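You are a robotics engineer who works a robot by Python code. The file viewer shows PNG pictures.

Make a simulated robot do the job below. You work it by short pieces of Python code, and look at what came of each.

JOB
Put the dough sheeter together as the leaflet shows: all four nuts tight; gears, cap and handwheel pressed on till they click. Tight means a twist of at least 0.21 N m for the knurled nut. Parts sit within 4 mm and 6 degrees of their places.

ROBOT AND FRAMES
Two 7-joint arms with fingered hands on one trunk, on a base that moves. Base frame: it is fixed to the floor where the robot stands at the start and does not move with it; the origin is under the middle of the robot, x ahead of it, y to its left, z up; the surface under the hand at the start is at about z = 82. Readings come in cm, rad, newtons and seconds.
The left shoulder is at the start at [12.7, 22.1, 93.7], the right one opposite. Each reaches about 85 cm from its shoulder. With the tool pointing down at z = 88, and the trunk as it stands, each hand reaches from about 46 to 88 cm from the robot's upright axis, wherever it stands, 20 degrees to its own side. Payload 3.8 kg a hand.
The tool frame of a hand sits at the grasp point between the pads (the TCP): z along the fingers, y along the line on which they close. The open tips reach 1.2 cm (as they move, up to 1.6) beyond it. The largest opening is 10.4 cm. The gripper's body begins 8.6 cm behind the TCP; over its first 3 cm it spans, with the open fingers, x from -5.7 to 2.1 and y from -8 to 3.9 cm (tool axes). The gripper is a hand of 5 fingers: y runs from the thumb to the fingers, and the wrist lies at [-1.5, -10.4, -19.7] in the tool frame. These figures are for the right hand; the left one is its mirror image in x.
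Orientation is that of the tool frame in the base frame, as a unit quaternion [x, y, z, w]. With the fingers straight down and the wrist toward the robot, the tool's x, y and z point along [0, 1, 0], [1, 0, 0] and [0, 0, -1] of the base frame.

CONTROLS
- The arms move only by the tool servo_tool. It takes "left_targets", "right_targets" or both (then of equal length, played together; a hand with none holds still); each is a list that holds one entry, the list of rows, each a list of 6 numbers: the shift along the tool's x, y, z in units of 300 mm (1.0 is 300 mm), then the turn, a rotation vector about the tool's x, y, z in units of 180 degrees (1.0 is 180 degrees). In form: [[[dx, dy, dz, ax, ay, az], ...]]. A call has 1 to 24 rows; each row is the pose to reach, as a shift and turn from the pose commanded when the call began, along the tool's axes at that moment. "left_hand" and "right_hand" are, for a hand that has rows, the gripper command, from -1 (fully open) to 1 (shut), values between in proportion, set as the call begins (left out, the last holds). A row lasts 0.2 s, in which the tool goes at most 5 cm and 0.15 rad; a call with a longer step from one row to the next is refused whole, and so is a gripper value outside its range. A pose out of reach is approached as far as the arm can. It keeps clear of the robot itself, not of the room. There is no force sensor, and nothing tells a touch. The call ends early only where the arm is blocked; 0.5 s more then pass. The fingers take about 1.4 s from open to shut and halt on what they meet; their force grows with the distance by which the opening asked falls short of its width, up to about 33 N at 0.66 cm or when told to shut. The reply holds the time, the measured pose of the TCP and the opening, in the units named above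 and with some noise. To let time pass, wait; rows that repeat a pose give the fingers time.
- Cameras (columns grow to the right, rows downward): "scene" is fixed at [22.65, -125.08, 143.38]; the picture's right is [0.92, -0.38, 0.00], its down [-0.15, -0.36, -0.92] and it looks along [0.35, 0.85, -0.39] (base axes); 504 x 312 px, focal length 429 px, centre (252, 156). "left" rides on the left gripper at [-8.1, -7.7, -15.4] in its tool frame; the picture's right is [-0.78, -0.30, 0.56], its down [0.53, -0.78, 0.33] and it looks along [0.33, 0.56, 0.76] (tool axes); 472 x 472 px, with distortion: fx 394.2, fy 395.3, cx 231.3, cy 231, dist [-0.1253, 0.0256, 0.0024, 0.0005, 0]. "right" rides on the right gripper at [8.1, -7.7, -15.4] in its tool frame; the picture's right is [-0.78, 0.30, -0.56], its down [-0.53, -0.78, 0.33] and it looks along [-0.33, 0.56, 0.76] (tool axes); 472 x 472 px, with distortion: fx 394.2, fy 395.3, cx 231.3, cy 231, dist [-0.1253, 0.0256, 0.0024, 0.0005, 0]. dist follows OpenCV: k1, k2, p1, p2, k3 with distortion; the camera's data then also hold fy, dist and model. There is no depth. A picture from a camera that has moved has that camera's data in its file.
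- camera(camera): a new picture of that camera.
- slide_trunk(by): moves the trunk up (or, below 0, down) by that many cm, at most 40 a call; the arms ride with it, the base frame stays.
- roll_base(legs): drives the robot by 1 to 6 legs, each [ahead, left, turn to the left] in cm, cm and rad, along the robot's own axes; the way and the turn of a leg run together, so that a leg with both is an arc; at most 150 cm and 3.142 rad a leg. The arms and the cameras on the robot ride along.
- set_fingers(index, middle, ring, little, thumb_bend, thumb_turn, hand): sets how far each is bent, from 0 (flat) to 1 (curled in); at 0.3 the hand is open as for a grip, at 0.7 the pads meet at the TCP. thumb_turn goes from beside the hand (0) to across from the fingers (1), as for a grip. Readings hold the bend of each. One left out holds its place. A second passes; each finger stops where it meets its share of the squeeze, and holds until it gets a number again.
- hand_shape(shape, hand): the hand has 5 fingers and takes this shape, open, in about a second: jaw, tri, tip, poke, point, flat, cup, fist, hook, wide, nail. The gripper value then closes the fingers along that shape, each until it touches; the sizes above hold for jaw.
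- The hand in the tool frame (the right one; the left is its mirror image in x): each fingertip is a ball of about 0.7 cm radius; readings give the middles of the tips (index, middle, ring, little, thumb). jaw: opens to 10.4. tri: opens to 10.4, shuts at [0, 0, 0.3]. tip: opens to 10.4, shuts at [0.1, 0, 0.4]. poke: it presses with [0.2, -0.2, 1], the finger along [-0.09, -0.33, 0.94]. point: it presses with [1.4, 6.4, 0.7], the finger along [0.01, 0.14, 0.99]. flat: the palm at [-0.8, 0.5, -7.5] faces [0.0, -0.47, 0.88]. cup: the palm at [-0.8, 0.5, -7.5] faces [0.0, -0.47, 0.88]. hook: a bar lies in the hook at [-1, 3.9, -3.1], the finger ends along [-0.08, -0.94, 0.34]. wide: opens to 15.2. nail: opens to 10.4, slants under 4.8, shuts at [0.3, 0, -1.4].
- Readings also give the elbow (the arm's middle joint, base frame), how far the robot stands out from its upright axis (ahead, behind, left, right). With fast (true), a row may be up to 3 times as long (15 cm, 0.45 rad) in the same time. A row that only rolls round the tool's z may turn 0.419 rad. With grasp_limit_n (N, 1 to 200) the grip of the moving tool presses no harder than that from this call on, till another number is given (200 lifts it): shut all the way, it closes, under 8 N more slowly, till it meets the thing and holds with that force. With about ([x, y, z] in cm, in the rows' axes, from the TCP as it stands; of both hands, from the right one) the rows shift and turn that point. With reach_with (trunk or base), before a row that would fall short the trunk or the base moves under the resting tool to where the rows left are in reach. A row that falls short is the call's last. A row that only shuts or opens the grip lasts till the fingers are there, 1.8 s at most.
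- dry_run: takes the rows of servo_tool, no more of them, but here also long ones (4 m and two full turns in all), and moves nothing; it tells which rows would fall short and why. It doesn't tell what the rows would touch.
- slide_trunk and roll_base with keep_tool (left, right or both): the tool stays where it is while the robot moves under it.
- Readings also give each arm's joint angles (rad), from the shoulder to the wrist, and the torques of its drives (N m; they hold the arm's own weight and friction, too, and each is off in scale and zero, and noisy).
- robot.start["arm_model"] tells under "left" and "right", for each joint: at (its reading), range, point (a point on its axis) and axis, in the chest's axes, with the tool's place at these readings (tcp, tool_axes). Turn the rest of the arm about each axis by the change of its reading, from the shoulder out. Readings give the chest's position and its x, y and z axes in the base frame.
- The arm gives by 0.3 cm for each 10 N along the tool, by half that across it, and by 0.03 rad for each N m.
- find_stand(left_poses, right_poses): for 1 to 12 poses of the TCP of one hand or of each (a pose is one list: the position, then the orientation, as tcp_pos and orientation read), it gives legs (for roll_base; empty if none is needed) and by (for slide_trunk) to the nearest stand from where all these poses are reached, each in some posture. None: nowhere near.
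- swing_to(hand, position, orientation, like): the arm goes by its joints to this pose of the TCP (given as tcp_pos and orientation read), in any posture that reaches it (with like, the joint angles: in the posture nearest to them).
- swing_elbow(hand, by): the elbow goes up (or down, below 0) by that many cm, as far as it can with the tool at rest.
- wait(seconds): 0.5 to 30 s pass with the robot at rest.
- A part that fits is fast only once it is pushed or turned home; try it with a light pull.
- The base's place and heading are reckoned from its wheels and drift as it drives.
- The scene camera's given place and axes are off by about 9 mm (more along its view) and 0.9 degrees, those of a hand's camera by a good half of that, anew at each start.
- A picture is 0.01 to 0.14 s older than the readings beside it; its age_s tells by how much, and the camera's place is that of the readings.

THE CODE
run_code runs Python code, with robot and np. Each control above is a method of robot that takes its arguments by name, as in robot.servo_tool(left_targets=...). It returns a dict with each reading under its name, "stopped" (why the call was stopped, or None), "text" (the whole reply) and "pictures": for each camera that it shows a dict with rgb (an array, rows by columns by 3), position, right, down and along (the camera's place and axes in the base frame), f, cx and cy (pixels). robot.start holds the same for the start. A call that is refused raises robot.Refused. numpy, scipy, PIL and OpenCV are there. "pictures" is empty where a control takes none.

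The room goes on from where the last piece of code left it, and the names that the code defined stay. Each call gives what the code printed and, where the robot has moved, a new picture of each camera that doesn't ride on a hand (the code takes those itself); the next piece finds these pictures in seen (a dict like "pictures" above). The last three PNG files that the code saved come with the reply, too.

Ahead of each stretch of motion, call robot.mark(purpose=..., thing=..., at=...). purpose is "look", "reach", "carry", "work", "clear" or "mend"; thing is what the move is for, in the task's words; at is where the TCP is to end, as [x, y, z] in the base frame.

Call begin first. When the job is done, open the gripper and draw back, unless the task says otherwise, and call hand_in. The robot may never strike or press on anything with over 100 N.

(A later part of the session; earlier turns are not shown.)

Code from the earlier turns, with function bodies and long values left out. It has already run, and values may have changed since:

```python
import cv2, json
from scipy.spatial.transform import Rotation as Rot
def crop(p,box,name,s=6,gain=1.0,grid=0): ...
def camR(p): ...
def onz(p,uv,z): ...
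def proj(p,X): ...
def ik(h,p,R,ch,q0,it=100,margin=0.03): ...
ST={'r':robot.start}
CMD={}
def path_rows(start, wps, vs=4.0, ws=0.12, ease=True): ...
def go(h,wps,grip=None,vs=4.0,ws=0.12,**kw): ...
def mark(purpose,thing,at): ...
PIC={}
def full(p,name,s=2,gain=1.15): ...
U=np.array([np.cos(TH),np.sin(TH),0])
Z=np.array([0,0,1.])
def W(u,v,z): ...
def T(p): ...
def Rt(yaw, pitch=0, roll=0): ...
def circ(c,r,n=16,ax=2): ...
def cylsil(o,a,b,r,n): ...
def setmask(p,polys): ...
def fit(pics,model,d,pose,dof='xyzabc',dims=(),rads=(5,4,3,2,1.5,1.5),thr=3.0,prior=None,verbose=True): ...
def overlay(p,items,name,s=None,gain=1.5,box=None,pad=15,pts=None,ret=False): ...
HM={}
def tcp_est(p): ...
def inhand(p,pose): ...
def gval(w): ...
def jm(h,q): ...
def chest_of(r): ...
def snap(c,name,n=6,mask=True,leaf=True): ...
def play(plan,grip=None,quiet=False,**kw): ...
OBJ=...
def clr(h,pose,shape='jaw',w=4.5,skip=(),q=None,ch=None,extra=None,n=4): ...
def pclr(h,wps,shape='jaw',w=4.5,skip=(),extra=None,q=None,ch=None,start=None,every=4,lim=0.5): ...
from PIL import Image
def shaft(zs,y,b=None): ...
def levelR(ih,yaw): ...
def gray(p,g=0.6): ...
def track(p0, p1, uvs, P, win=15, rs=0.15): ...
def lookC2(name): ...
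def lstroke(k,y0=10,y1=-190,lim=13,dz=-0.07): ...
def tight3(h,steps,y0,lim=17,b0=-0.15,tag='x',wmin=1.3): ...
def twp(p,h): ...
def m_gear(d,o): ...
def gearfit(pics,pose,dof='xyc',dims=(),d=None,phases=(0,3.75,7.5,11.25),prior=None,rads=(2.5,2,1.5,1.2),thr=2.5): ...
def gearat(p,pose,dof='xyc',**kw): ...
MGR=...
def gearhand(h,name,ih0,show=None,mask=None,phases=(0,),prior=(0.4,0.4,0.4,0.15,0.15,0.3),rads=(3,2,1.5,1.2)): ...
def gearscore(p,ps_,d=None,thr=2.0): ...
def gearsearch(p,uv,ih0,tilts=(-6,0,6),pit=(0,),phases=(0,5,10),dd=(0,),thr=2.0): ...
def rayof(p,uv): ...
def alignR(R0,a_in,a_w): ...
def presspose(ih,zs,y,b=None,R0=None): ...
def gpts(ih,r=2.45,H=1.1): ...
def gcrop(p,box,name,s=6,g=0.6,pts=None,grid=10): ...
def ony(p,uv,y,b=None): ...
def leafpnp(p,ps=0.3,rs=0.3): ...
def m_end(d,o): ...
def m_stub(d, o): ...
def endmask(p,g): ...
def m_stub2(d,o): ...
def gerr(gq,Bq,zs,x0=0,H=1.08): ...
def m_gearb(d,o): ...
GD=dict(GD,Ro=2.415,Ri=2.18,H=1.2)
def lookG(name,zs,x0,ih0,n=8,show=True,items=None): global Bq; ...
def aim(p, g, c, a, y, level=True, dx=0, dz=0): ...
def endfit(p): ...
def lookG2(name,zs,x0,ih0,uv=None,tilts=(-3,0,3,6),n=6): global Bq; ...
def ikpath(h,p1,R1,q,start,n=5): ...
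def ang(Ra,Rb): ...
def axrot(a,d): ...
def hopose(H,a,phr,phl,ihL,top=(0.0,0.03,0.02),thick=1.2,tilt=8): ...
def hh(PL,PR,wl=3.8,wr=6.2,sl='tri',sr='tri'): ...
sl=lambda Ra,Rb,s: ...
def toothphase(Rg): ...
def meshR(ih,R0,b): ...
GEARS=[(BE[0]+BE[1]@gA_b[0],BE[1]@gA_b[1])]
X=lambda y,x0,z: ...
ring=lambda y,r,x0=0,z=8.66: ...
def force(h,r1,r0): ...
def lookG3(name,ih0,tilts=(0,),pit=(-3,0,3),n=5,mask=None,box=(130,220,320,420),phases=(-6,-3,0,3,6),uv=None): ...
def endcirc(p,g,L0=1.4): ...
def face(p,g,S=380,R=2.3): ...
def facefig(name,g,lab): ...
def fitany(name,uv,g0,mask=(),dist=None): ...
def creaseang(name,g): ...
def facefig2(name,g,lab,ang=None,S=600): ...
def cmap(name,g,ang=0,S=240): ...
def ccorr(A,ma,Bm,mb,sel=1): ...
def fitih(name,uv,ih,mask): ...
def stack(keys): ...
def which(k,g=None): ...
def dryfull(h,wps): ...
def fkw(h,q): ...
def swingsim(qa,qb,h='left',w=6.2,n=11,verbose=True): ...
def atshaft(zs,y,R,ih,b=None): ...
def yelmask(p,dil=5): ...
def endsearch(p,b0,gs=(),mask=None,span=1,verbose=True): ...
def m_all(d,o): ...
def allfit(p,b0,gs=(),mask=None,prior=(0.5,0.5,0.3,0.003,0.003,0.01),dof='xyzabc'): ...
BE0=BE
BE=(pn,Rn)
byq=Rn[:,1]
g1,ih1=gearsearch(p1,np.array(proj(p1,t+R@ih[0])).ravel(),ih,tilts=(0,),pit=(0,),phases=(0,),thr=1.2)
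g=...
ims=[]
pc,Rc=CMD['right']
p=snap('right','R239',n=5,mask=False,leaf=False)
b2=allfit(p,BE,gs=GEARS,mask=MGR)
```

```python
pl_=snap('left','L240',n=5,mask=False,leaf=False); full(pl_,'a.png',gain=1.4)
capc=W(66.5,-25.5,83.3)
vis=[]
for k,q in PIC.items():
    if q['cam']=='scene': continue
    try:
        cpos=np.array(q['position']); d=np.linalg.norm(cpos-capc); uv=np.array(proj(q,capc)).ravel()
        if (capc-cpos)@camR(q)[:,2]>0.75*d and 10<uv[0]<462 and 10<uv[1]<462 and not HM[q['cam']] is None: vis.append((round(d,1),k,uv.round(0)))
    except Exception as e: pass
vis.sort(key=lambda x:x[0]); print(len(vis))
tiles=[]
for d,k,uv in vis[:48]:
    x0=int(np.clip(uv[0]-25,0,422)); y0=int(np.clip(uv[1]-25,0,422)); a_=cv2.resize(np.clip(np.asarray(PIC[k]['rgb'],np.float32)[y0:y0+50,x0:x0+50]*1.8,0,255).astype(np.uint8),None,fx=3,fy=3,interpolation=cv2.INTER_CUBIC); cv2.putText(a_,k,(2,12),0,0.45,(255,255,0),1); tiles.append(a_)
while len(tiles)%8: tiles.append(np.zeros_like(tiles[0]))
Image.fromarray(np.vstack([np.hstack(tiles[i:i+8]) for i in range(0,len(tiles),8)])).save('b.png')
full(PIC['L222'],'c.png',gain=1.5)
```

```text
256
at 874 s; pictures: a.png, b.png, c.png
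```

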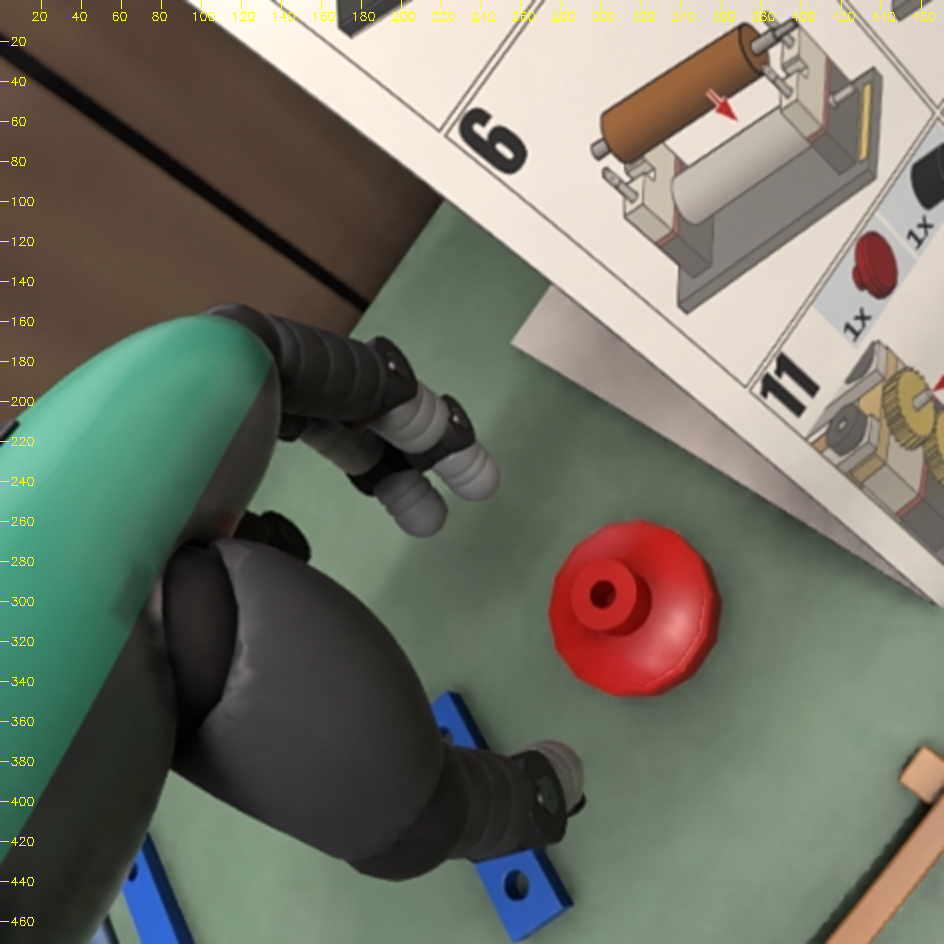

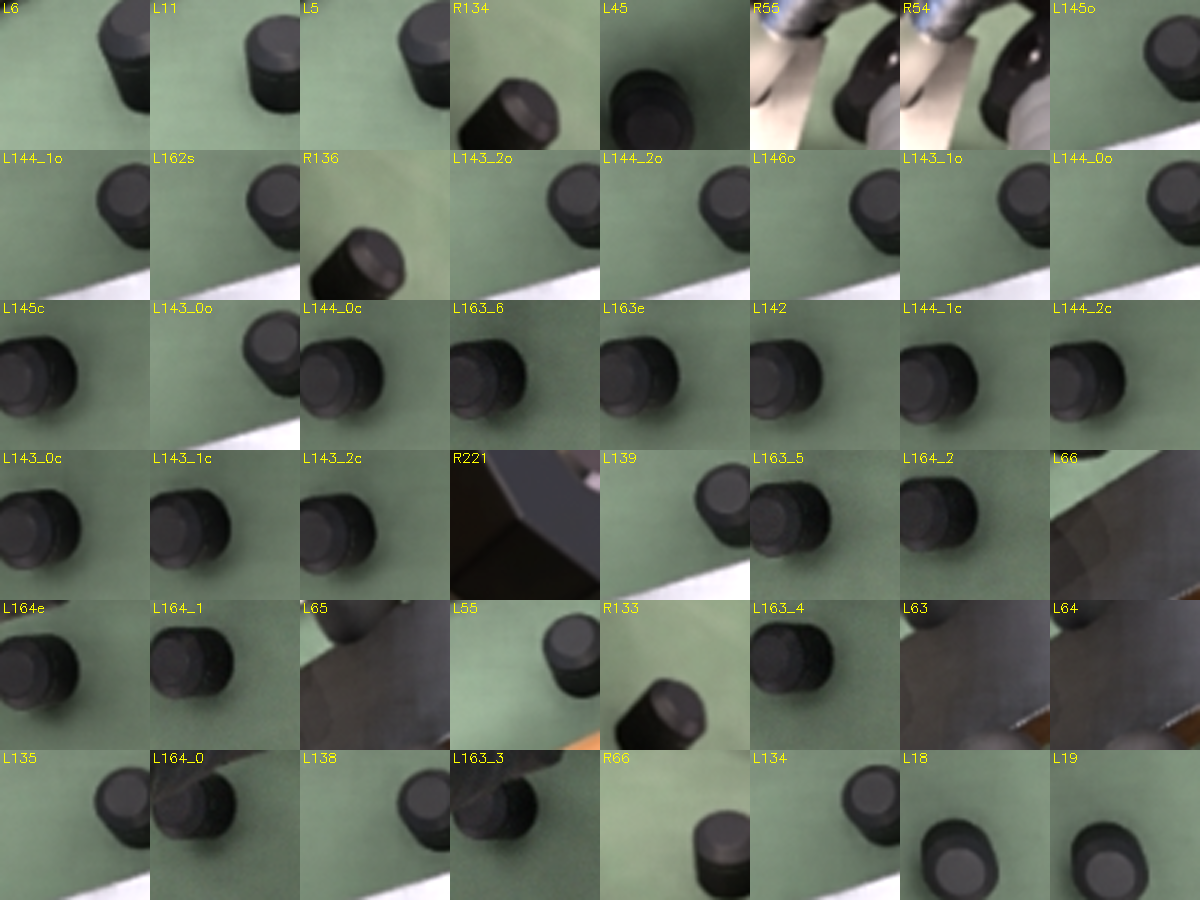

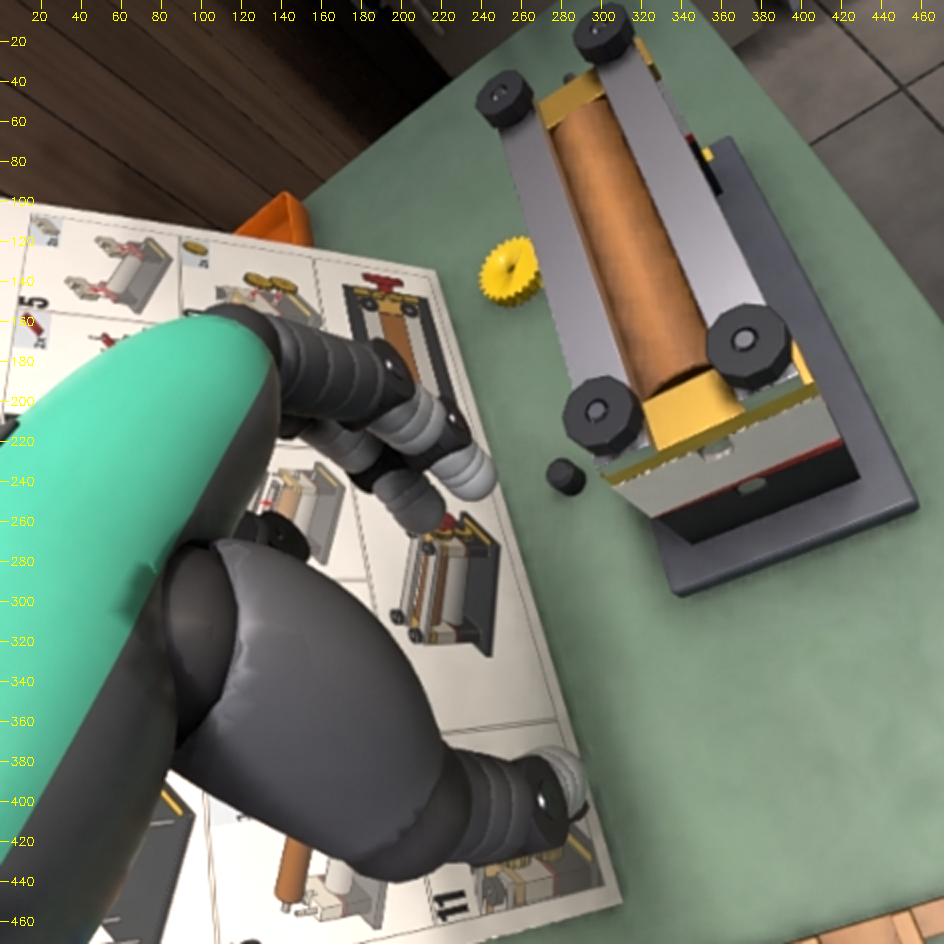

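```python
def m_cap(d,o):
    r,H,hc,rt=d['r'],d['H'],d['hc'],d['rt']; E=[];vis=[]
    oh=o[:2]/np.linalg.norm(o[:2])
    e=cylsil(o,(0,0,0.1),(0,0,hc-0.05),r,7); E.append(e); vis.append(np.ones(len(e),bool))
    e=circ((0,0,0),r,24); E.append(e); vis.append((e[:,:2]@oh>0.15*r) if o[2]>0 else np.ones(24,bool))
    e=circ((0,0,hc),r,24); E.append(e); n=np.c_[e[:,:2]/r*(H-hc),np.full(24,r-rt)]; vis.append((e[:,:2]@oh<0)&(((o-e[:,:3])*n).sum(1)>0))
    e=circ((0,0,H),rt,20); E.append(e); n=np.c_[e[:,:2]/rt*(H-hc),np.full(20,r-rt)]; vis.append((((o-e[:,:3])*n).sum(1)<0)|d.get('top',True))
    return np.vstack(E),np.concatenate(vis)
CD=dict(r=0.85,H=1.8,hc=1.5,rt=0.6)
ks=['L11','R134','L45','L145c','L55','R66','L18','L222','R136','L6']
# rough triangulation from blob centres
A_=np.zeros((3,3));b_=np.zeros(3)
for k in ks:
    q=PIC[k]; setmask(q,[]); uv=np.array(proj(q,capc)).ravel(); im=np.asarray(q['rgb'],np.float32).mean(2); x0,y0=int(uv[0])-45,int(uv[1])-45; x0=max(x0,0);y0=max(y0,0)
    sub=np.asarray(q['rgb'],np.float32)[y0:y0+90,x0:x0+90]; m=((sub[...,1]-sub[...,0]<5)&(sub.mean(2)<60)).astype(np.uint8); n,lab,st,cen=cv2.connectedComponentsWithStats(m)
    j=1+np.argmin([np.linalg.norm(cen[i]+[x0,y0]-uv)+(100 if st[i,4]<100 else 0) for i in range(1,n)]); c_=cen[j]+[x0,y0]; r_=rayof(q,c_); M=np.eye(3)-np.outer(r_,r_); A_+=M;b_+=M@np.array(q['position']); print(k,c_.round(0),st[j,4],T(onz(q,c_,83.0)).round(2))
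cc=np.linalg.solve(A_,b_); print(T(cc))
```

```text
L11 [270. 180.] 688 [ 66.38 -26.96  83.  ]
R134 [266.  52.] 955 [ 66.43 -27.61  83.  ]
L45 [437. 381.] 1329 [ 66.83 -27.25  83.  ]
L145c [279. 440.] 747 [ 66.57 -26.83  83.  ]
L55 [301. 218.] 509 [ 66.39 -27.05  83.  ]
R66 [ 74. 168.] 676 [ 66.4  -27.08  83.  ]
L18 [441. 360.] 629 [ 66.56 -27.1   83.  ]
L222 [282. 238.] 266 [ 66.54 -26.84  83.  ]
R136 [252.  70.] 844 [ 66.41 -27.44  83.  ]
L6 [401.  34.] 1121 [ 66.35 -27.    83.  ]
[ 66.63958429 -27.07608956  82.70070566]
at 874 s; pictures: none, as the robot has not moved
```

```python
fits={}
for k in ks:
    q=PIC[k]; uv=np.array(proj(q,W(66.5,-27.1,83.0))).ravel()
    sub=np.asarray(q['rgb'],np.float32); m=((sub[...,1]-sub[...,0]<5)&(sub.mean(2)<60)).astype(np.uint8); n,lab,st,cen=cv2.connectedComponentsWithStats(m)
    j=1+np.argmin([np.linalg.norm(cen[i]-uv)+(100 if st[i,4]<100 else 0) for i in range(1,n)]); p0=onz(q,cen[j],83.0); p0[2]=82.07
    ps_,d_=fit([q],m_cap,CD,(p0,np.eye(3)),'xy',('r','H','hc','rt'),rads=(4,3,2,1.5),thr=1.5,verbose=False); fits[k]=(ps_,d_); print(k,T(ps_[0]).round(2),{a_:round(float(v_),2) for a_,v_ in d_.items()})
tiles=[]
for k in ks[:8]:
    q=PIC[k]; uv=np.array(proj(q,fits[k][0][0]+Z*0.9)).ravel(); x0=int(np.clip(uv[0]-28,0,416)); y0=int(np.clip(uv[1]-28,0,416)); overlay(q,[(m_cap,fits[k][1],fits[k][0])],'t.png',s=5,gain=2.2,box=(x0,y0,x0+56,y0+56)); tiles.append(np.array(Image.open('t.png')))
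Image.fromarray(np.vstack([np.hstack(tiles[:4]),np.hstack(tiles[4:8])])).save('b.png')
```

```text
L11 [ 66.47 -26.99  82.07] {'r': 0.88, 'H': 1.91, 'hc': 1.57, 'rt': 0.58}
R134 [ 66.51 -27.22  82.07] {'r': 0.86, 'H': 1.58, 'hc': 1.87, 'rt': 0.87}
L45 [ 66.69 -27.02  82.07] {'r': 0.88, 'H': 2.0, 'hc': 1.6, 'rt': 0.58}
L145c [ 66.55 -26.94  82.07] {'r': 0.9, 'H': 1.99, 'hc': 1.5, 'rt': 0.64}
L55 [ 66.47 -27.07  82.07] {'r': 0.88, 'H': 1.96, 'hc': 1.55, 'rt': 0.63}
R66 [ 66.53 -26.95  82.07] {'r': 0.87, 'H': 1.57, 'hc': 1.57, 'rt': 0.87}
L18 [ 66.55 -27.07  82.07] {'r': 0.89, 'H': 1.76, 'hc': 1.59, 'rt': 0.57}
L222 [ 66.56 -26.93  82.07] {'r': 0.88, 'H': 1.57, 'hc': 1.68, 'rt': 0.88}
R136 [ 66.48 -27.11  82.07] {'r': 0.86, 'H': 1.59, 'hc': 0.15, 'rt': 0.87}
L6 [ 66.46 -27.    82.07] {'r': 0.88, 'H': 1.89, 'hc': 1.57, 'rt': 0.56}
at 874 s; pictures: t.png, b.png
```

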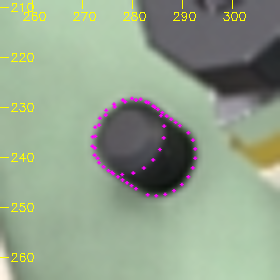

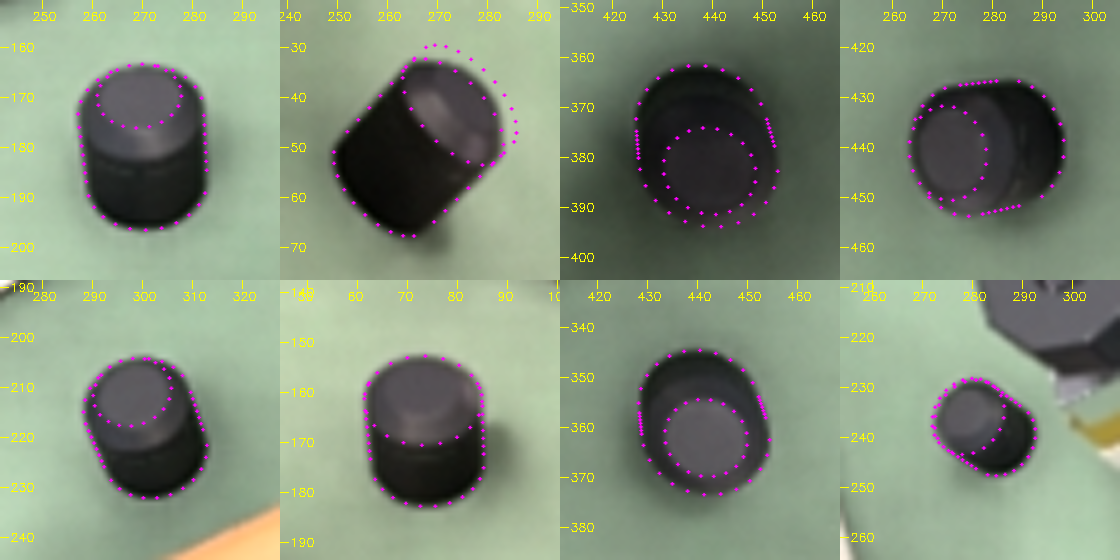

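```python
CD=dict(r=0.88,H=1.9,hc=1.57,rt=0.58); capP=W(66.51,-27.05,82.07)
OBJ.pop('cap',None)
qr=np.array(ST['r']['right_joint angles'])
for t in (8,12):
    aT=np.array([-np.sin(np.radians(t)),0,-np.cos(np.radians(t))])
    for yaw in range(-90,135,15):
        R=alignR(Rt(yaw),aT,Z); P=capP+Z*1.1-R@np.array([0,0,0.35])
        q=qr.copy()
        for ps in path_rows(CMD['right'],[(W(56,-48,104),sl(CMD['right'][1],R,0.4)),(P+Z*22,R),(P,R)],4,0.15): q,e=ik('right',*ps,chest_of(ST['r']),q,it=40,margin=0.0)
        c,q,e=clr('right',(P,R),'tri',3.2,('table',),q,None,None,3); print(t,yaw,c,'e %.3f jm %.2f'%(e,jm('right',q)),q.round(1))
```

```text
8 -90 [(0.6, 'leaflet', 'cam'), (0.6, 'wedge', 'cam'), (2.0, 'nLB', 'j7')] e 0.052 jm 0.00 [ 1.5 -0.4 -1.6  0.5  0.9 -1.9  2.1]
8 -75 [(0.9, 'nLB', 'palm'), (1.3, 'barB', 'palm'), (1.5, 'stack', 'palm')] e 0.000 jm 0.05 [ 1.6 -0.4 -1.8  0.7  1.1 -1.7  2. ]
8 -60 [(-0.1, 'nLB', 'j7'), (0.3, 'barB', 'palm'), (0.7, 'rods', 'j7')] e 0.000 jm 0.20 [ 1.5 -0.2 -1.7  1.   0.9 -1.7  1.8]
8 -45 [(-1.1, 'nLB', 'j7'), (-0.5, 'rods', 'j7'), (-0.4, 'barB', 'palm')] e 0.000 jm 0.32 [ 1.5 -0.1 -1.6  1.2  0.8 -1.7  1.7]
8 -30 [(-1.2, 'nLB', 'j7'), (-0.8, 'barB', 'palm'), (-0.6, 'rods', 'j7')] e 0.000 jm 0.43 [ 1.5  0.  -1.6  1.3  0.7 -1.5  1.5]
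8 -15 [(-0.8, 'barB', 'palm'), (-0.3, 'nLB', 'j7'), (0.5, 'rods', 'j7')] e 0.000 jm 0.53 [ 1.5  0.1 -1.6  1.4  0.7 -1.4  1.3]
8 0 [(-1.1, 'barB', 'palm'), (0.3, 'nLB', 'cam'), (0.6, 'rods', 'cam')] e 0.000 jm 0.62 [ 1.4  0.2 -1.6  1.5  0.7 -1.3  1. ]
8 15 [(-1.1, 'barB', 'palm'), (-0.5, 'nLF', 'cam'), (0.3, 'rods', 'cam')] e 0.000 jm 0.68 [ 1.4  0.3 -1.5  1.5  0.7 -1.1  0.7]
8 30 [(-1.1, 'nLF', 'cam'), (-0.8, 'barB', 'palm'), (-0.6, 'rods', 'cam')] e 0.000 jm 0.72 [ 1.3  0.3 -1.4  1.5  0.9 -1.   0.3]
8 45 [(-0.1, 'barB', 'palm'), (0.4, 'barF', 'cam'), (1.5, 'leaflet', 'tip')] e 0.000 jm 0.73 [ 1.3  0.3 -1.3  1.5  1.1 -1.  -0.1]
8 60 [(0.4, 'barF', 'cam'), (0.9, 'barB', 'palm'), (1.7, 'wood', 'cam')] e 0.000 jm 0.70 [ 1.3  0.3 -1.2  1.4  1.3 -1.  -0.5]
8 75 [(0.4, 'barF', 'cam'), (1.4, 'wood', 'cam'), (1.7, 'barB', 'cam')] e 0.000 jm 0.63 [ 1.2  0.2 -1.2  1.2  1.4 -1.1 -0.9]
8 90 [(0.6, 'barB', 'cam'), (1.3, 'wood', 'cam'), (1.4, 'barF', 'cam')] e 0.000 jm 0.54 [ 1.3  0.1 -1.1  1.   1.5 -1.3 -1.3]
8 105 [(-0.1, 'nRB', 'cam'), (0.4, 'barB', 'cam'), (0.9, 'rods', 'cam')] e 0.000 jm 0.42 [ 1.3  0.  -1.1  0.8  1.6 -1.5 -1.6]
8 120 [(0.7, 'nRB', 'cam'), (1.3, 'plate', 'finger'), (1.4, 'barB', 'cam')] e 0.000 jm 0.21 [ 1.4 -0.2 -1.1  0.4  1.6 -1.6 -2. ]
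12 -90 [(-0.6, 'leaflet', 'cam'), (-0.6, 'wedge', 'cam'), (2.2, 'nLB', 'j7')] e 0.094 jm 0.00 [ 1.5 -0.4 -1.6  0.5  0.9 -1.9  2. ]
12 -75 [(1.5, 'leaflet', 'cam'), (1.5, 'wedge', 'cam'), (1.7, 'nLB', 'palm')] e 0.018 jm 0.00 [ 1.5 -0.4 -1.6  0.6  0.8 -1.8  1.8]
12 -60 [(0.6, 'nLB', 'palm'), (1.0, 'barB', 'palm'), (1.3, 'stack', 'palm')] e 0.000 jm 0.13 [ 1.5 -0.3 -1.7  0.8  0.9 -1.7  1.7]
12 -45 [(-0.8, 'nLB', 'j7'), (0.0, 'rods', 'j7'), (0.1, 'barB', 'palm')] e 0.000 jm 0.26 [ 1.5 -0.1 -1.7  1.1  0.8 -1.7  1.6]
12 -30 [(-1.4, 'nLB', 'j7'), (-0.9, 'rods', 'j7'), (-0.5, 'barB', 'palm')] e 0.000 jm 0.37 [ 1.5 -0.  -1.7  1.3  0.7 -1.6  1.4]
12 -15 [(-1.1, 'nLB', 'j7'), (-0.7, 'barB', 'palm'), (-0.4, 'rods', 'j7')] e 0.000 jm 0.48 [ 1.5  0.1 -1.6  1.4  0.7 -1.4  1.2]
12 0 [(-1.2, 'barB', 'palm'), (0.0, 'nLB', 'cam'), (0.1, 'rods', 'cam')] e 0.000 jm 0.58 [ 1.5  0.2 -1.6  1.5  0.7 -1.3  1. ]
12 15 [(-1.4, 'barB', 'palm'), (-0.3, 'nLF', 'cam'), (0.2, 'barF', 'cam')] e 0.000 jm 0.66 [ 1.4  0.3 -1.5  1.5  0.7 -1.2  0.7]
12 30 [(-1.9, 'nLF', 'cam'), (-1.7, 'rods', 'cam'), (-1.3, 'barB', 'palm')] e 0.000 jm 0.71 [ 1.4  0.3 -1.4  1.6  0.8 -1.   0.4]
12 45 [(-0.8, 'barB', 'palm'), (-0.4, 'barF', 'cam'), (0.9, 'nLF', 'cam')] e 0.000 jm 0.74 [ 1.3  0.3 -1.4  1.5  1.  -1.  -0. ]
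12 60 [(-0.4, 'barF', 'cam'), (0.1, 'barB', 'palm'), (1.6, 'wood', 'cam')] e 0.000 jm 0.72 [ 1.3  0.3 -1.3  1.4  1.2 -1.  -0.5]
12 75 [(-0.4, 'barF', 'cam'), (1.0, 'wood', 'cam'), (1.3, 'barB', 'palm')] e 0.000 jm 0.67 [ 1.2  0.3 -1.2  1.3  1.4 -1.1 -0.9]
12 90 [(0.2, 'barF', 'cam'), (0.5, 'wood', 'cam'), (0.6, 'barB', 'cam')] e 0.000 jm 0.59 [ 1.2  0.2 -1.1  1.1  1.5 -1.2 -1.3]
12 105 [(-0.6, 'nRB', 'cam'), (-0.4, 'barB', 'cam'), (0.4, 'rods', 'cam')] e 0.000 jm 0.48 [ 1.3  0.1 -1.1  0.9  1.6 -1.4 -1.6]
12 120 [(-0.4, 'nRB', 'cam'), (0.3, 'barB', 'cam'), (0.6, 'rods', 'cam')] e 0.000 jm 0.33 [ 1.4 -0.1 -1.1  0.6  1.6 -1.6 -1.9]
at 874 s; pictures: none, as the robot has not moved
```

```python
# move the modelled sheeter with the measured slide
dS=shaft(8.66,0,BE)-shaft(8.66,0,BE0); print(T(dS))
ch_=chest_of(ST['r'])
def axT(t,pi=0): 
    a=np.array([-np.sin(np.radians(t)),np.sin(np.radians(pi)),-np.cos(np.radians(t))]); return a/np.linalg.norm(a)
print('PICK')
for t in (-20,-12,-6,0,4):
    for yaw in (45,60,75,90,105):
        R=alignR(Rt(yaw),axT(t),Z); P=capP+Z*1.1-R@np.array([0,0,0.35])
        q=qr.copy()
        for ps in path_rows(CMD['right'],[(W(56,-48,104),sl(CMD['right'][1],R,0.4)),(P+Z*22,R),(P,R)],6,0.2): q,e=ik('right',*ps,ch_,q,it=30,margin=0.0)
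        c,q,e=clr('right',(P-dS*0,R),'tri',3.2,('table',),q,None,None,3); print(t,yaw,c,'e %.3f jm %.2f'%(e,jm('right',q)))
print('PRESS')
for t in (-12,-6,0,4,8):
    for ph in (-15,0,15,30,45,60,75,90):
        R=axrot(byq,ph)@alignR(CMD['right'][1],axT(t),-byq); P=shaft(4.01,-12.1-1.1,BE)-R@np.array([0,0,0.35])
        q=qr.copy()
        for ps in path_rows(CMD['right'],[(P,R)],6,0.2): q,e=ik('right',*ps,ch_,q,it=30,margin=0.0)
        c,q,e=clr('right',(P,R),'tri',2.4,('gA','steel','wood'),q,None,None,2); print(t,ph,c,'e %.3f jm %.2f'%(e,jm('right',q)),'x',T(R[:,0]).round(2))
```

```text
[0.25708407 0.35151599 0.        ]
PICK
-20 45 [(-0.0, 'leaflet', 'curled'), (-0.0, 'wedge', 'curled'), (1.8, 'plate', 'tip')] e 0.000 jm 0.59
-20 60 [(-0.4, 'leaflet', 'palm'), (-0.4, 'wedge', 'palm'), (2.3, 'plate', 'tip')] e 0.000 jm 0.42
-20 75 [(-0.5, 'leaflet', 'palm'), (-0.5, 'wedge', 'palm'), (2.9, 'plate', 'tip')] e 0.063 jm 0.23
-20 90 [(-0.2, 'leaflet', 'palm'), (-0.2, 'wedge', 'palm'), (2.6, 'plate', 'tip')] e 0.179 jm 0.22
-20 105 [(0.2, 'leaflet', 'curled'), (0.2, 'wedge', 'curled'), (2.0, 'plate', 'tip')] e 0.268 jm 0.21
-12 45 [(0.6, 'leaflet', 'curled'), (0.6, 'wedge', 'curled'), (1.8, 'plate', 'tip')] e 0.000 jm 0.65
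-12 60 [(0.2, 'leaflet', 'curled'), (0.2, 'wedge', 'curled'), (2.3, 'plate', 'tip')] e 0.000 jm 0.53
-12 75 [(0.2, 'leaflet', 'curled'), (0.2, 'wedge', 'curled'), (2.9, 'plate', 'tip')] e 0.000 jm 0.36
-12 90 [(0.5, 'leaflet', 'curled'), (0.5, 'wedge', 'curled'), (2.6, 'plate', 'tip')] e 0.068 jm 0.20
-12 105 [(1.0, 'leaflet', 'curled'), (1.0, 'wedge', 'curled'), (2.0, 'plate', 'tip')] e 0.160 jm 0.21
-6 45 [(1.0, 'leaflet', 'curled'), (1.0, 'wedge', 'curled'), (1.8, 'plate', 'tip')] e 0.000 jm 0.68
-6 60 [(0.7, 'leaflet', 'curled'), (0.7, 'wedge', 'curled'), (2.3, 'plate', 'tip')] e 0.000 jm 0.59
-6 75 [(0.7, 'leaflet', 'curled'), (0.7, 'wedge', 'curled'), (2.4, 'barB', 'cam')] e 0.000 jm 0.47
-6 90 [(1.0, 'leaflet', 'curled'), (1.0, 'wedge', 'curled'), (2.4, 'barB', 'cam')] e 0.000 jm 0.28
-6 105 [(1.6, 'leaflet', 'curled'), (1.6, 'wedge', 'curled'), (2.0, 'plate', 'tip')] e 0.085 jm 0.00
0 45 [(1.3, 'barB', 'palm'), (1.4, 'leaflet', 'tip'), (1.4, 'wedge', 'tip')] e 0.000 jm 0.71
0 60 [(1.3, 'leaflet', 'curled'), (1.3, 'wedge', 'curled'), (1.8, 'barF', 'cam')] e 0.000 jm 0.64
0 75 [(1.3, 'leaflet', 'curled'), (1.3, 'wedge', 'curled'), (1.8, 'barB', 'cam')] e 0.000 jm 0.55
0 90 [(1.6, 'barB', 'cam'), (1.6, 'leaflet', 'curled'), (1.6, 'wedge', 'curled')] e 0.000 jm 0.42
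0 105 [(1.8, 'nRB', 'cam'), (1.9, 'barB', 'cam'), (2.0, 'plate', 'tip')] e 0.000 jm 0.20
4 45 [(0.6, 'barB', 'palm'), (1.0, 'barF', 'cam'), (1.4, 'wedge', 'tip')] e 0.000 jm 0.72
4 60 [(1.0, 'barF', 'cam'), (1.6, 'leaflet', 'curled'), (1.6, 'wedge', 'curled')] e 0.000 jm 0.67
4 75 [(1.4, 'barF', 'cam'), (1.6, 'barB', 'cam'), (1.7, 'leaflet', 'curled')] e 0.000 jm 0.59
4 90 [(1.0, 'barB', 'cam'), (2.0, 'leaflet', 'curled'), (2.0, 'wedge', 'curled')] e 0.000 jm 0.49
4 105 [(0.8, 'nRB', 'cam'), (1.1, 'barB', 'cam'), (1.7, 'rods', 'cam')] e 0.000 jm 0.34
PRESS
-12 -15 [(-4.4, 'table', 'j7'), (1.1, 'stack', 'tip')] e 0.000 jm 0.25 x [-0.22 -0.19  0.96]
-12 0 [(-2.2, 'table', 'j7'), (1.1, 'stack', 'tip')] e 0.000 jm 0.28 x [ 0.03 -0.21  0.98]
-12 15 [(-2.5, 'table', 'palm'), (1.1, 'stack', 'tip')] e 0.000 jm 0.33 x [ 0.28 -0.23  0.93]
-12 30 [(-2.4, 'table', 'palm'), (1.1, 'stack', 'tip')] e 0.000 jm 0.40 x [ 0.51 -0.25  0.82]
-12 45 [(-1.9, 'table', 'palm'), (1.1, 'stack', 'tip')] e 0.000 jm 0.52 x [ 0.7  -0.27  0.66]
-12 60 [(-1.0, 'table', 'palm'), (1.1, 'stack', 'tip')] e 0.000 jm 0.64 x [ 0.85 -0.28  0.45]
-12 75 [(0.2, 'table', 'palm'), (1.2, 'stack', 'tip')] e 0.000 jm 0.72 x [ 0.93 -0.29  0.21]
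-12 90 [(0.8, 'table', 'finger'), (1.2, 'stack', 'tip')] e 0.000 jm 0.75 x [ 0.96 -0.29 -0.05]
-6 -15 [(-2.6, 'table', 'j7'), (1.2, 'stack', 'tip')] e 0.000 jm 0.30 x [-0.22 -0.09  0.97]
-6 0 [(-1.4, 'table', 'palm'), (1.2, 'stack', 'tip')] e 0.000 jm 0.34 x [ 0.04 -0.11  0.99]
-6 15 [(-1.8, 'table', 'palm'), (1.2, 'stack', 'tip')] e 0.000 jm 0.40 x [ 0.29 -0.13  0.95]
-6 30 [(-1.8, 'table', 'palm'), (1.2, 'stack', 'tip')] e 0.000 jm 0.49 x [ 0.53 -0.15  0.84]
-6 45 [(-1.4, 'table', 'palm'), (1.2, 'plate', 'tip')] e 0.000 jm 0.59 x [ 0.73 -0.17  0.67]
-6 60 [(-0.7, 'table', 'palm'), (1.2, 'plate', 'tip')] e 0.000 jm 0.68 x [ 0.87 -0.18  0.45]
-6 75 [(0.4, 'table', 'palm'), (1.3, 'plate', 'tip')] e 0.000 jm 0.73 x [ 0.96 -0.19  0.21]
-6 90 [(0.8, 'table', 'finger'), (1.3, 'stack', 'tip')] e 0.000 jm 0.72 x [ 0.98 -0.19 -0.05]
0 -15 [(-1.7, 'table', 'wrist'), (1.3, 'stack', 'tip')] e 0.000 jm 0.35 x [-0.21  0.02  0.98]
0 0 [(-0.5, 'table', 'palm'), (1.3, 'stack', 'tip')] e 0.000 jm 0.40 x [ 0.05 -0.    1.  ]
0 15 [(-1.0, 'table', 'palm'), (1.3, 'stack', 'tip')] e 0.000 jm 0.47 x [ 0.3  -0.03  0.95]
0 30 [(-1.1, 'table', 'palm'), (1.3, 'stack', 'tip')] e 0.000 jm 0.57 x [ 0.54 -0.05  0.84]
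0 45 [(-0.8, 'table', 'palm'), (1.2, 'plate', 'tip')] e 0.000 jm 0.66 x [ 0.74 -0.06  0.67]
0 60 [(-0.3, 'table', 'palm'), (1.2, 'plate', 'tip')] e 0.000 jm 0.72 x [ 0.89 -0.08  0.46]
0 75 [(0.5, 'table', 'palm'), (1.3, 'plate', 'tip')] e 0.000 jm 0.75 x [ 0.97 -0.08  0.21]
0 90 [(0.8, 'table', 'finger'), (1.4, 'plate', 'tip')] e 0.000 jm 0.60 x [ 1.   -0.09 -0.05]
4 -15 [(-0.8, 'table', 'wrist'), (1.3, 'stack', 'tip')] e 0.000 jm 0.39 x [-0.2   0.09  0.97]
4 0 [(0.1, 'table', 'palm'), (1.3, 'stack', 'tip')] e 0.000 jm 0.45 x [0.05 0.07 1.  ]
4 15 [(-0.4, 'table', 'palm'), (1.3, 'stack', 'tip')] e 0.000 jm 0.53 x [0.31 0.04 0.95]
4 30 [(-0.6, 'table', 'palm'), (1.3, 'stack', 'tip')] e 0.000 jm 0.62 x [0.54 0.02 0.84]
4 45 [(-0.4, 'table', 'palm'), (1.2, 'plate', 'tip')] e 0.000 jm 0.70 x [0.74 0.01 0.67]
4 60 [(-0.0, 'table', 'palm'), (1.2, 'plate', 'tip')] e 0.000 jm 0.75 x [ 0.89 -0.01  0.46]
4 75 [(0.7, 'table', 'palm'), (1.3, 'plate', 'tip')] e 0.000 jm 0.71 x [ 0.98 -0.02  0.21]
4 90 [(0.8, 'table', 'finger'), (1.3, 'stack', 'tip')] e 0.000 jm 0.52 x [ 1.   -0.02 -0.05]
8 -15 [(0.5, 'table', 'wrist'), (1.3, 'stack', 'tip')] e 0.000 jm 0.43 x [-0.2   0.16  0.97]
8 0 [(0.7, 'table', 'palm'), (1.3, 'stack', 'tip')] e 0.000 jm 0.50 x [0.06 0.13 0.99]
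8 15 [(0.2, 'table', 'palm'), (1.3, 'stack', 'tip')] e 0.000 jm 0.59 x [0.31 0.11 0.94]
8 30 [(-0.0, 'table', 'palm'), (1.3, 'stack', 'tip')] e 0.000 jm 0.68 x [0.55 0.09 0.83]
8 45 [(-0.0, 'table', 'palm'), (1.2, 'plate', 'tip')] e 0.000 jm 0.74 x [0.74 0.08 0.67]
8 60 [(0.3, 'table', 'palm'), (1.2, 'plate', 'tip')] e 0.000 jm 0.78 x [0.89 0.06 0.45]
8 75 [(0.8, 'table', 'palm'), (1.3, 'plate', 'tip')] e 0.000 jm 0.63 x [0.98 0.05 0.21]
8 90 [(0.8, 'table', 'finger'), (1.3, 'stack', 'tip')] e 0.000 jm 0.45 x [ 1.    0.05 -0.05]
at 874 s; pictures: none, as the robot has not moved
```

```python
aT=axT(1); Rcp=alignR(Rt(88),aT,Z); Pcp=capP+Z*1.15-Rcp@np.array([0,0.1,0.35])
Rc=CMD['right'][1]
wr=[(W(55.5,-48.5,99),sl(Rc,Rcp,0.15)),(W(61,-42,105),sl(Rc,Rcp,0.6)),(W(67,-31,102),Rcp),(Pcp+Z*9+U*0.3,Rcp),(Pcp+Z*4,Rcp)]
dryfull('right',wr+[(Pcp,Rcp)])
pclr('right',wr+[(Pcp,Rcp)],shape='tri',w=3.4,every=3,lim=1.5)
print(np.degrees(Rot.from_matrix(Rc.T@Rcp).magnitude()))
```

```text
13 every row is in reach
right 
[ 55.  -47.1  94.2] [(2.8, 'wood', 'tip'), (4.6, 'nRB', 'tip'), (4.7, 'barB', 'tip')] e 0.000 jm 0.48
[ 55.5 -48.5  99. ] [(6.1, 'nRB', 'tip'), (6.7, 'barB', 'tip'), (6.8, 'wood', 'tip')] e 0.000 jm 0.54
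[ 56.9 -46.9 100.5] [(5.1, 'nRB', 'tip'), (6.0, 'barB', 'tip'), (6.0, 'rods', 'tip')] e 0.000 jm 0.62
[ 58.3 -45.3 102. ] [(5.3, 'nRB', 'tip'), (6.0, 'rods', 'tip'), (6.4, 'barB', 'tip')] e 0.000 jm 0.60
[ 59.6 -43.6 103.5] [(5.8, 'nRB', 'tip'), (6.4, 'rods', 'tip'), (7.2, 'barB', 'tip')] e 0.000 jm 0.49
[ 61. -42. 105.] [(6.8, 'nRB', 'tip'), (7.2, 'rods', 'tip'), (8.2, 'barB', 'tip')] e 0.000 jm 0.40
[ 62.6 -39.  104.2] [(6.1, 'nRB', 'tip'), (6.4, 'rods', 'tip'), (7.6, 'barB', 'tip')] e 0.000 jm 0.37
[ 64.3 -36.  103.4] [(6.6, 'nRB', 'tip'), (7.2, 'rods', 'tip'), (7.7, 'barB', 'tip')] e 0.000 jm 0.35
[ 65.9 -33.  102.5] [(8.2, 'barB', 'tip'), (8.5, 'nRB', 'tip'), (9.3, 'rods', 'tip')] e 0.000 jm 0.36
[ 67.  -30.4 100.4] [(7.1, 'barB', 'tip'), (8.0, 'nLB', 'tip'), (8.9, 'rods', 'tip')] e 0.000 jm 0.40
[ 66.9 -28.4  95.7] [(5.2, 'barB', 'tip'), (5.4, 'nLB', 'finger'), (5.7, 'stack', 'tip')] e 0.000 jm 0.48
[ 66.7 -27.1  90.9] [(4.3, 'stack', 'finger'), (4.4, 'nLB', 'finger'), (4.6, 'barB', 'finger')] e 0.000 jm 0.48
[ 66.5 -27.1  85.6] [(2.4, 'table', 'tip'), (2.7, 'leaflet', 'curled'), (2.7, 'wedge', 'curled')] e 0.000 jm 0.47
[ 66.5 -27.1  83.6] [(0.4, 'table', 'tip'), (1.5, 'barB', 'cam'), (1.7, 'leaflet', 'curled')] e 0.000 jm 0.46
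q [ 1.32  0.06 -1.12  0.87  1.6  -1.36 -1.25]
119.94043555071539
at 874 s; pictures: scene
```

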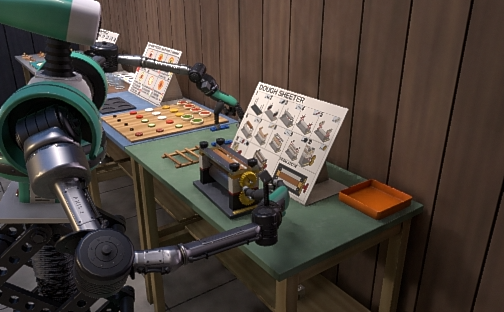

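```python
mark('reach','cap',Pcp)
go('right',wr,grip=gval(3.4),vs=2.6,ws=0.13)
p=snap('right','R241',n=5,mask=False,leaf=False); full(p,'b.png',gain=1.5); print(np.array(proj(p,capP+Z*0.9)), ST['r']['right_fingertips'])
```

```text
right uvz [ 66.49 -27.22  87.36] d [-0.01 -0.07 -0.21] drot [-0.1  0.1 -0. ] yaw 88.0 z [ 0.02 -0.   -1.  ] w 3.27 q [ 1.36  0.08 -1.09  0.93  1.6  -1.42 -1.18] elb [ 36. -47. 105.] t 879.4
[181.78908832 322.74763218] [[0.87, 2.36, 0.41], [-0.89, 2.42, 0.35], [-2.58, -0.65, -5.69], [-3.58, -0.82, -6.2], [0.11, -2.37, 0.29]]
at 879 s; pictures: scene, b.png
```

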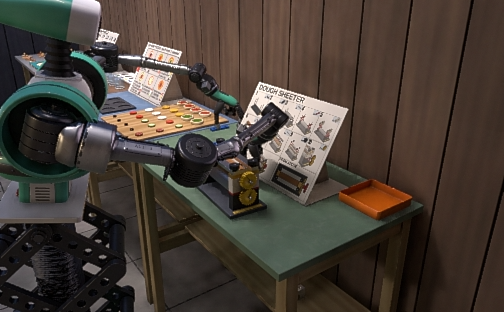

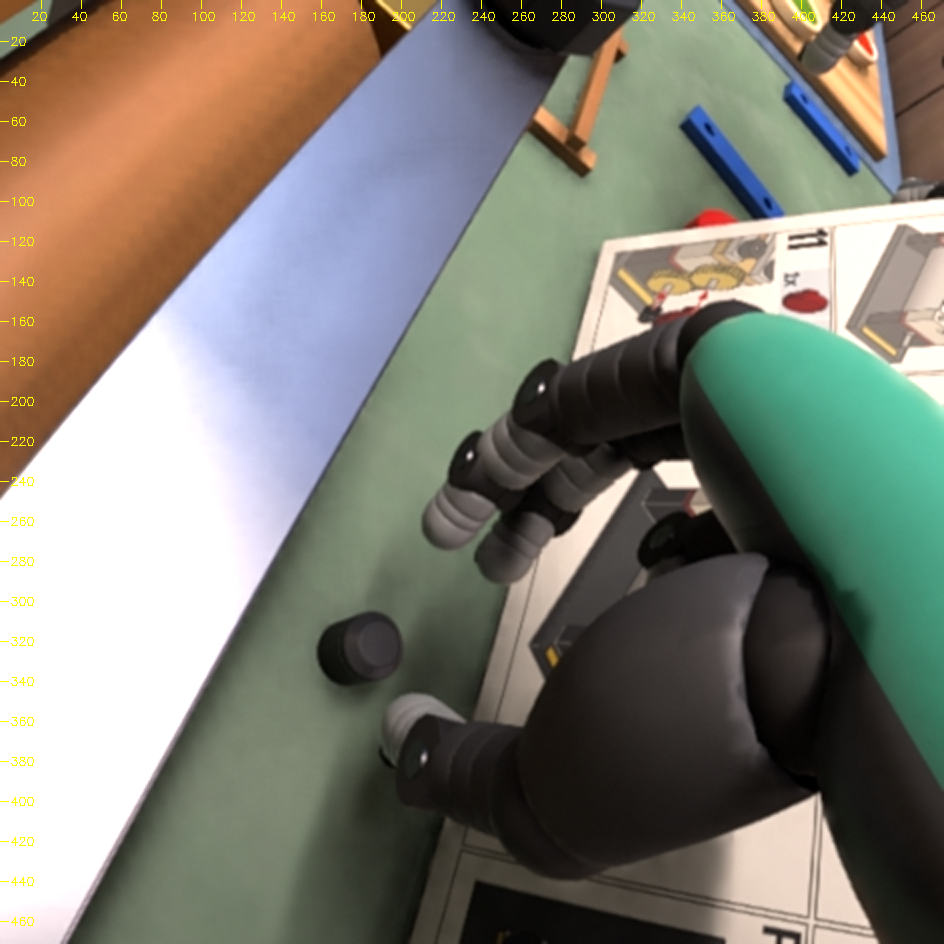

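```python
setmask(p,[])
cp,_=fit([p],m_cap,CD,(capP,np.eye(3)),'xy',(),rads=(4,3,2,1.5),thr=1.5)
cp3,_=fit([p],m_cap,CD,cp,'xyz',(),rads=(2,1.5),thr=1.5)
overlay(p,[(m_cap,CD,cp)],'a.png',gain=2.2,box=(145,290,215,360),s=10)
t,R=tcp_est(p); print(T(t),T(CMD['right'][0]),R.T@(cp[0]+Z*1.15-t),R.T@(cp3[0]+Z*1.15-t),R.T@Z)
print(ST['r']['right_elbow'] if 'right_elbow' in ST['r'] else '')
pclr('right',[(Pcp,Rcp)],shape='tri',w=3.4,every=1)
```

```text
uvz [ 66.45 -27.15  82.07] yaw -12.80 zaxis [0. 0. 1.] {} n 57 med 0.21 sd [0.007 0.008]
uvz [ 66.41 -27.19  82.18] yaw -12.80 zaxis [0. 0. 1.] {} n 57 med 0.19 sd [0.03  0.039 0.089]
[ 66.48053374 -27.27045548  87.58645876] [ 66.50040543 -27.1497259   87.56994669] [0.100082   0.13532017 4.36493795] [0.14051488 0.09769073 4.25577221] [-0.01602174 -0.00375706 -0.99986459]
[45.68, -37.75, 104.71]
[ 66.5 -27.1  85.6] [(2.4, 'table', 'tip'), (2.7, 'leaflet', 'curled'), (2.7, 'wedge', 'curled')] e 0.000 jm 0.47
[ 66.5 -27.1  83.6] [(0.4, 'table', 'tip'), (1.5, 'barB', 'cam'), (1.7, 'leaflet', 'curled')] e 0.000 jm 0.46
q [ 1.31  0.06 -1.11  0.87  1.59 -1.37 -1.25]
at 879 s; pictures: a.png
```

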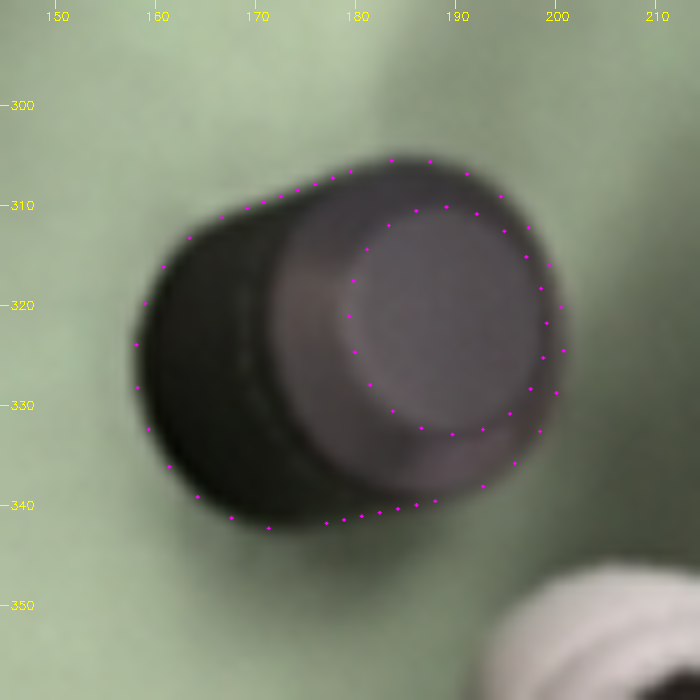

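```python
pc,Rc=CMD['right']; Pk=pc+R@np.array([0.1,0.03,3.92])
go('right',[(Pk+Z*1.0,Rc)],vs=1.0); go('right',[(Pk,Rc)],vs=0.5)
p=snap('right','R242',n=4,mask=False,leaf=False); full(p,'b.png',gain=1.5); t,R=tcp_est(p); print(T(t),R.T@(cp[0]+Z*1.15-t))
```

```text
right uvz [ 66.58 -27.43  84.37] d [ 0.12 -0.3  -0.28] drot [ 0.   0.1 -0. ] yaw 88.0 z [ 0.02 -0.   -1.  ] w 3.27 q [ 1.32  0.06 -1.1   0.89  1.58 -1.39 -1.23] elb [ 36. -47. 104.] t 880.4
right uvz [ 66.59 -27.15  83.6 ] d [ 0.13 -0.02 -0.05] drot [ 0. -0. -0.] yaw 88.0 z [ 0.02 -0.   -1.  ] w 3.27 q [ 1.31  0.06 -1.1   0.88  1.58 -1.37 -1.24] elb [ 35. -46. 103.] t 881.1
[ 66.49389596 -27.07252008  83.65161098] [ 0.04351781 -0.07911823  0.43101636]
at 881 s; pictures: scene, b.png
```

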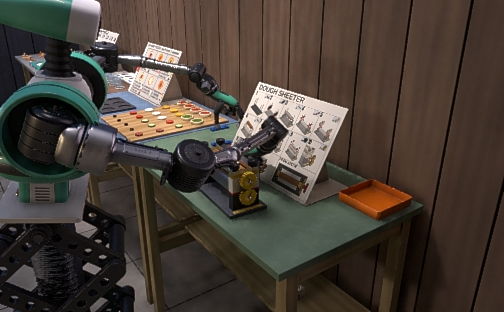

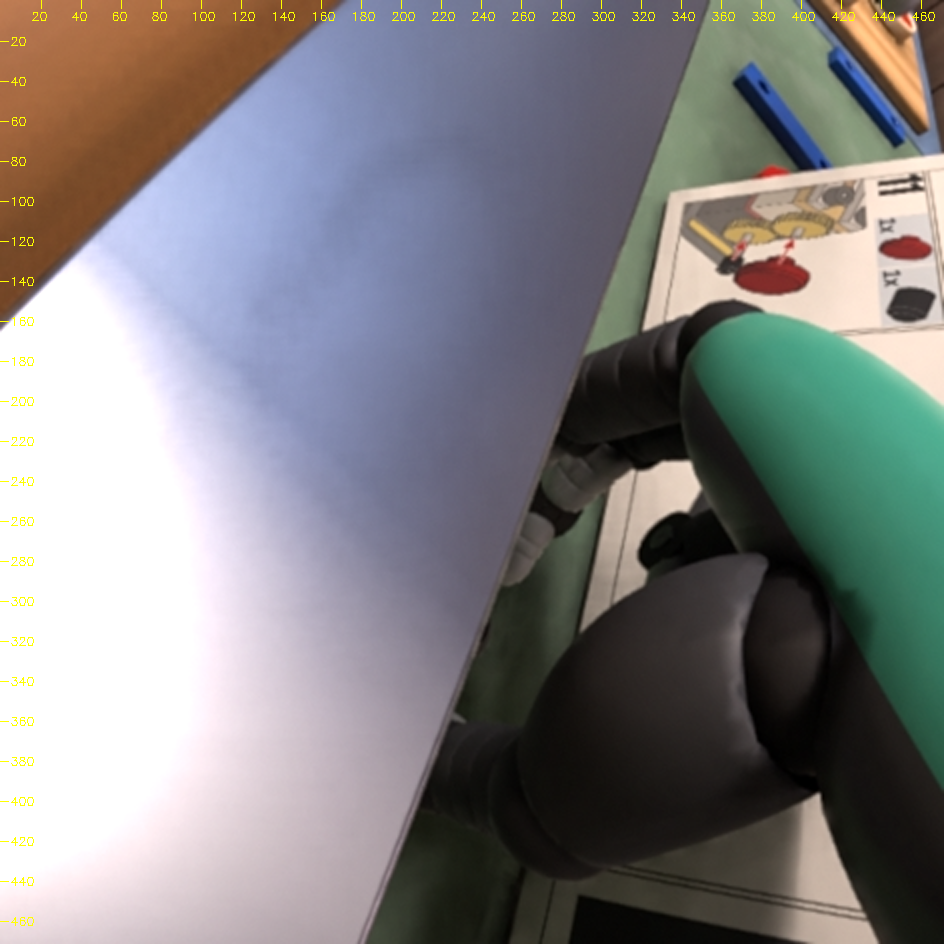

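```python
pc,Rc=CMD['right']
play({'right':[(pc,Rc)]*5},{'right':gval(0.9)},grasp_limit_n=16)
print(ST['r']['right_fingertips'])
mark('carry','cap',shaft(4.01,-15.5,BE))
go('right',[(pc+Z*4,Rc)],vs=0.9)
print(ST['r']['right_fingertips'])
p=snap('right','R243',n=5,mask=False,leaf=False); crop(p,(160,240,300,400),'a.png',s=6,gain=2.0,grid=10)
```

```text
right uvz [ 66.59 -27.15  83.61] d [ 0.13 -0.02 -0.04] drot [ 0. -0. -0.] yaw 88.0 z [ 0.02 -0.   -1.  ] w 1.24 q [ 1.31  0.06 -1.1   0.88  1.58 -1.37 -1.24] elb [ 36. -46. 103.] t 883.1
[[0.78, 1.21, 0.29], [-0.88, 1.12, 0.35], [-2.5, -0.55, -6.45], [-3.59, -0.6, -6.91], [0.03, -1.15, 0.17]]
right uvz [ 66.39 -27.11  87.51] d [-0.07  0.03 -0.14] drot [ 0. -0. -0.] yaw 88.0 z [ 0.02 -0.   -1.  ] w 1.23 q [ 1.37  0.09 -1.11  0.94  1.62 -1.41 -1.18] elb [ 36. -47. 105.] t 884.5
[[0.78, 1.21, 0.29], [-0.83, 1.07, 0.48], [-2.49, -0.44, -6.57], [-3.7, -0.49, -7.01], [-0.01, -1.19, 0.23]]
at 885 s; pictures: scene, a.png
```

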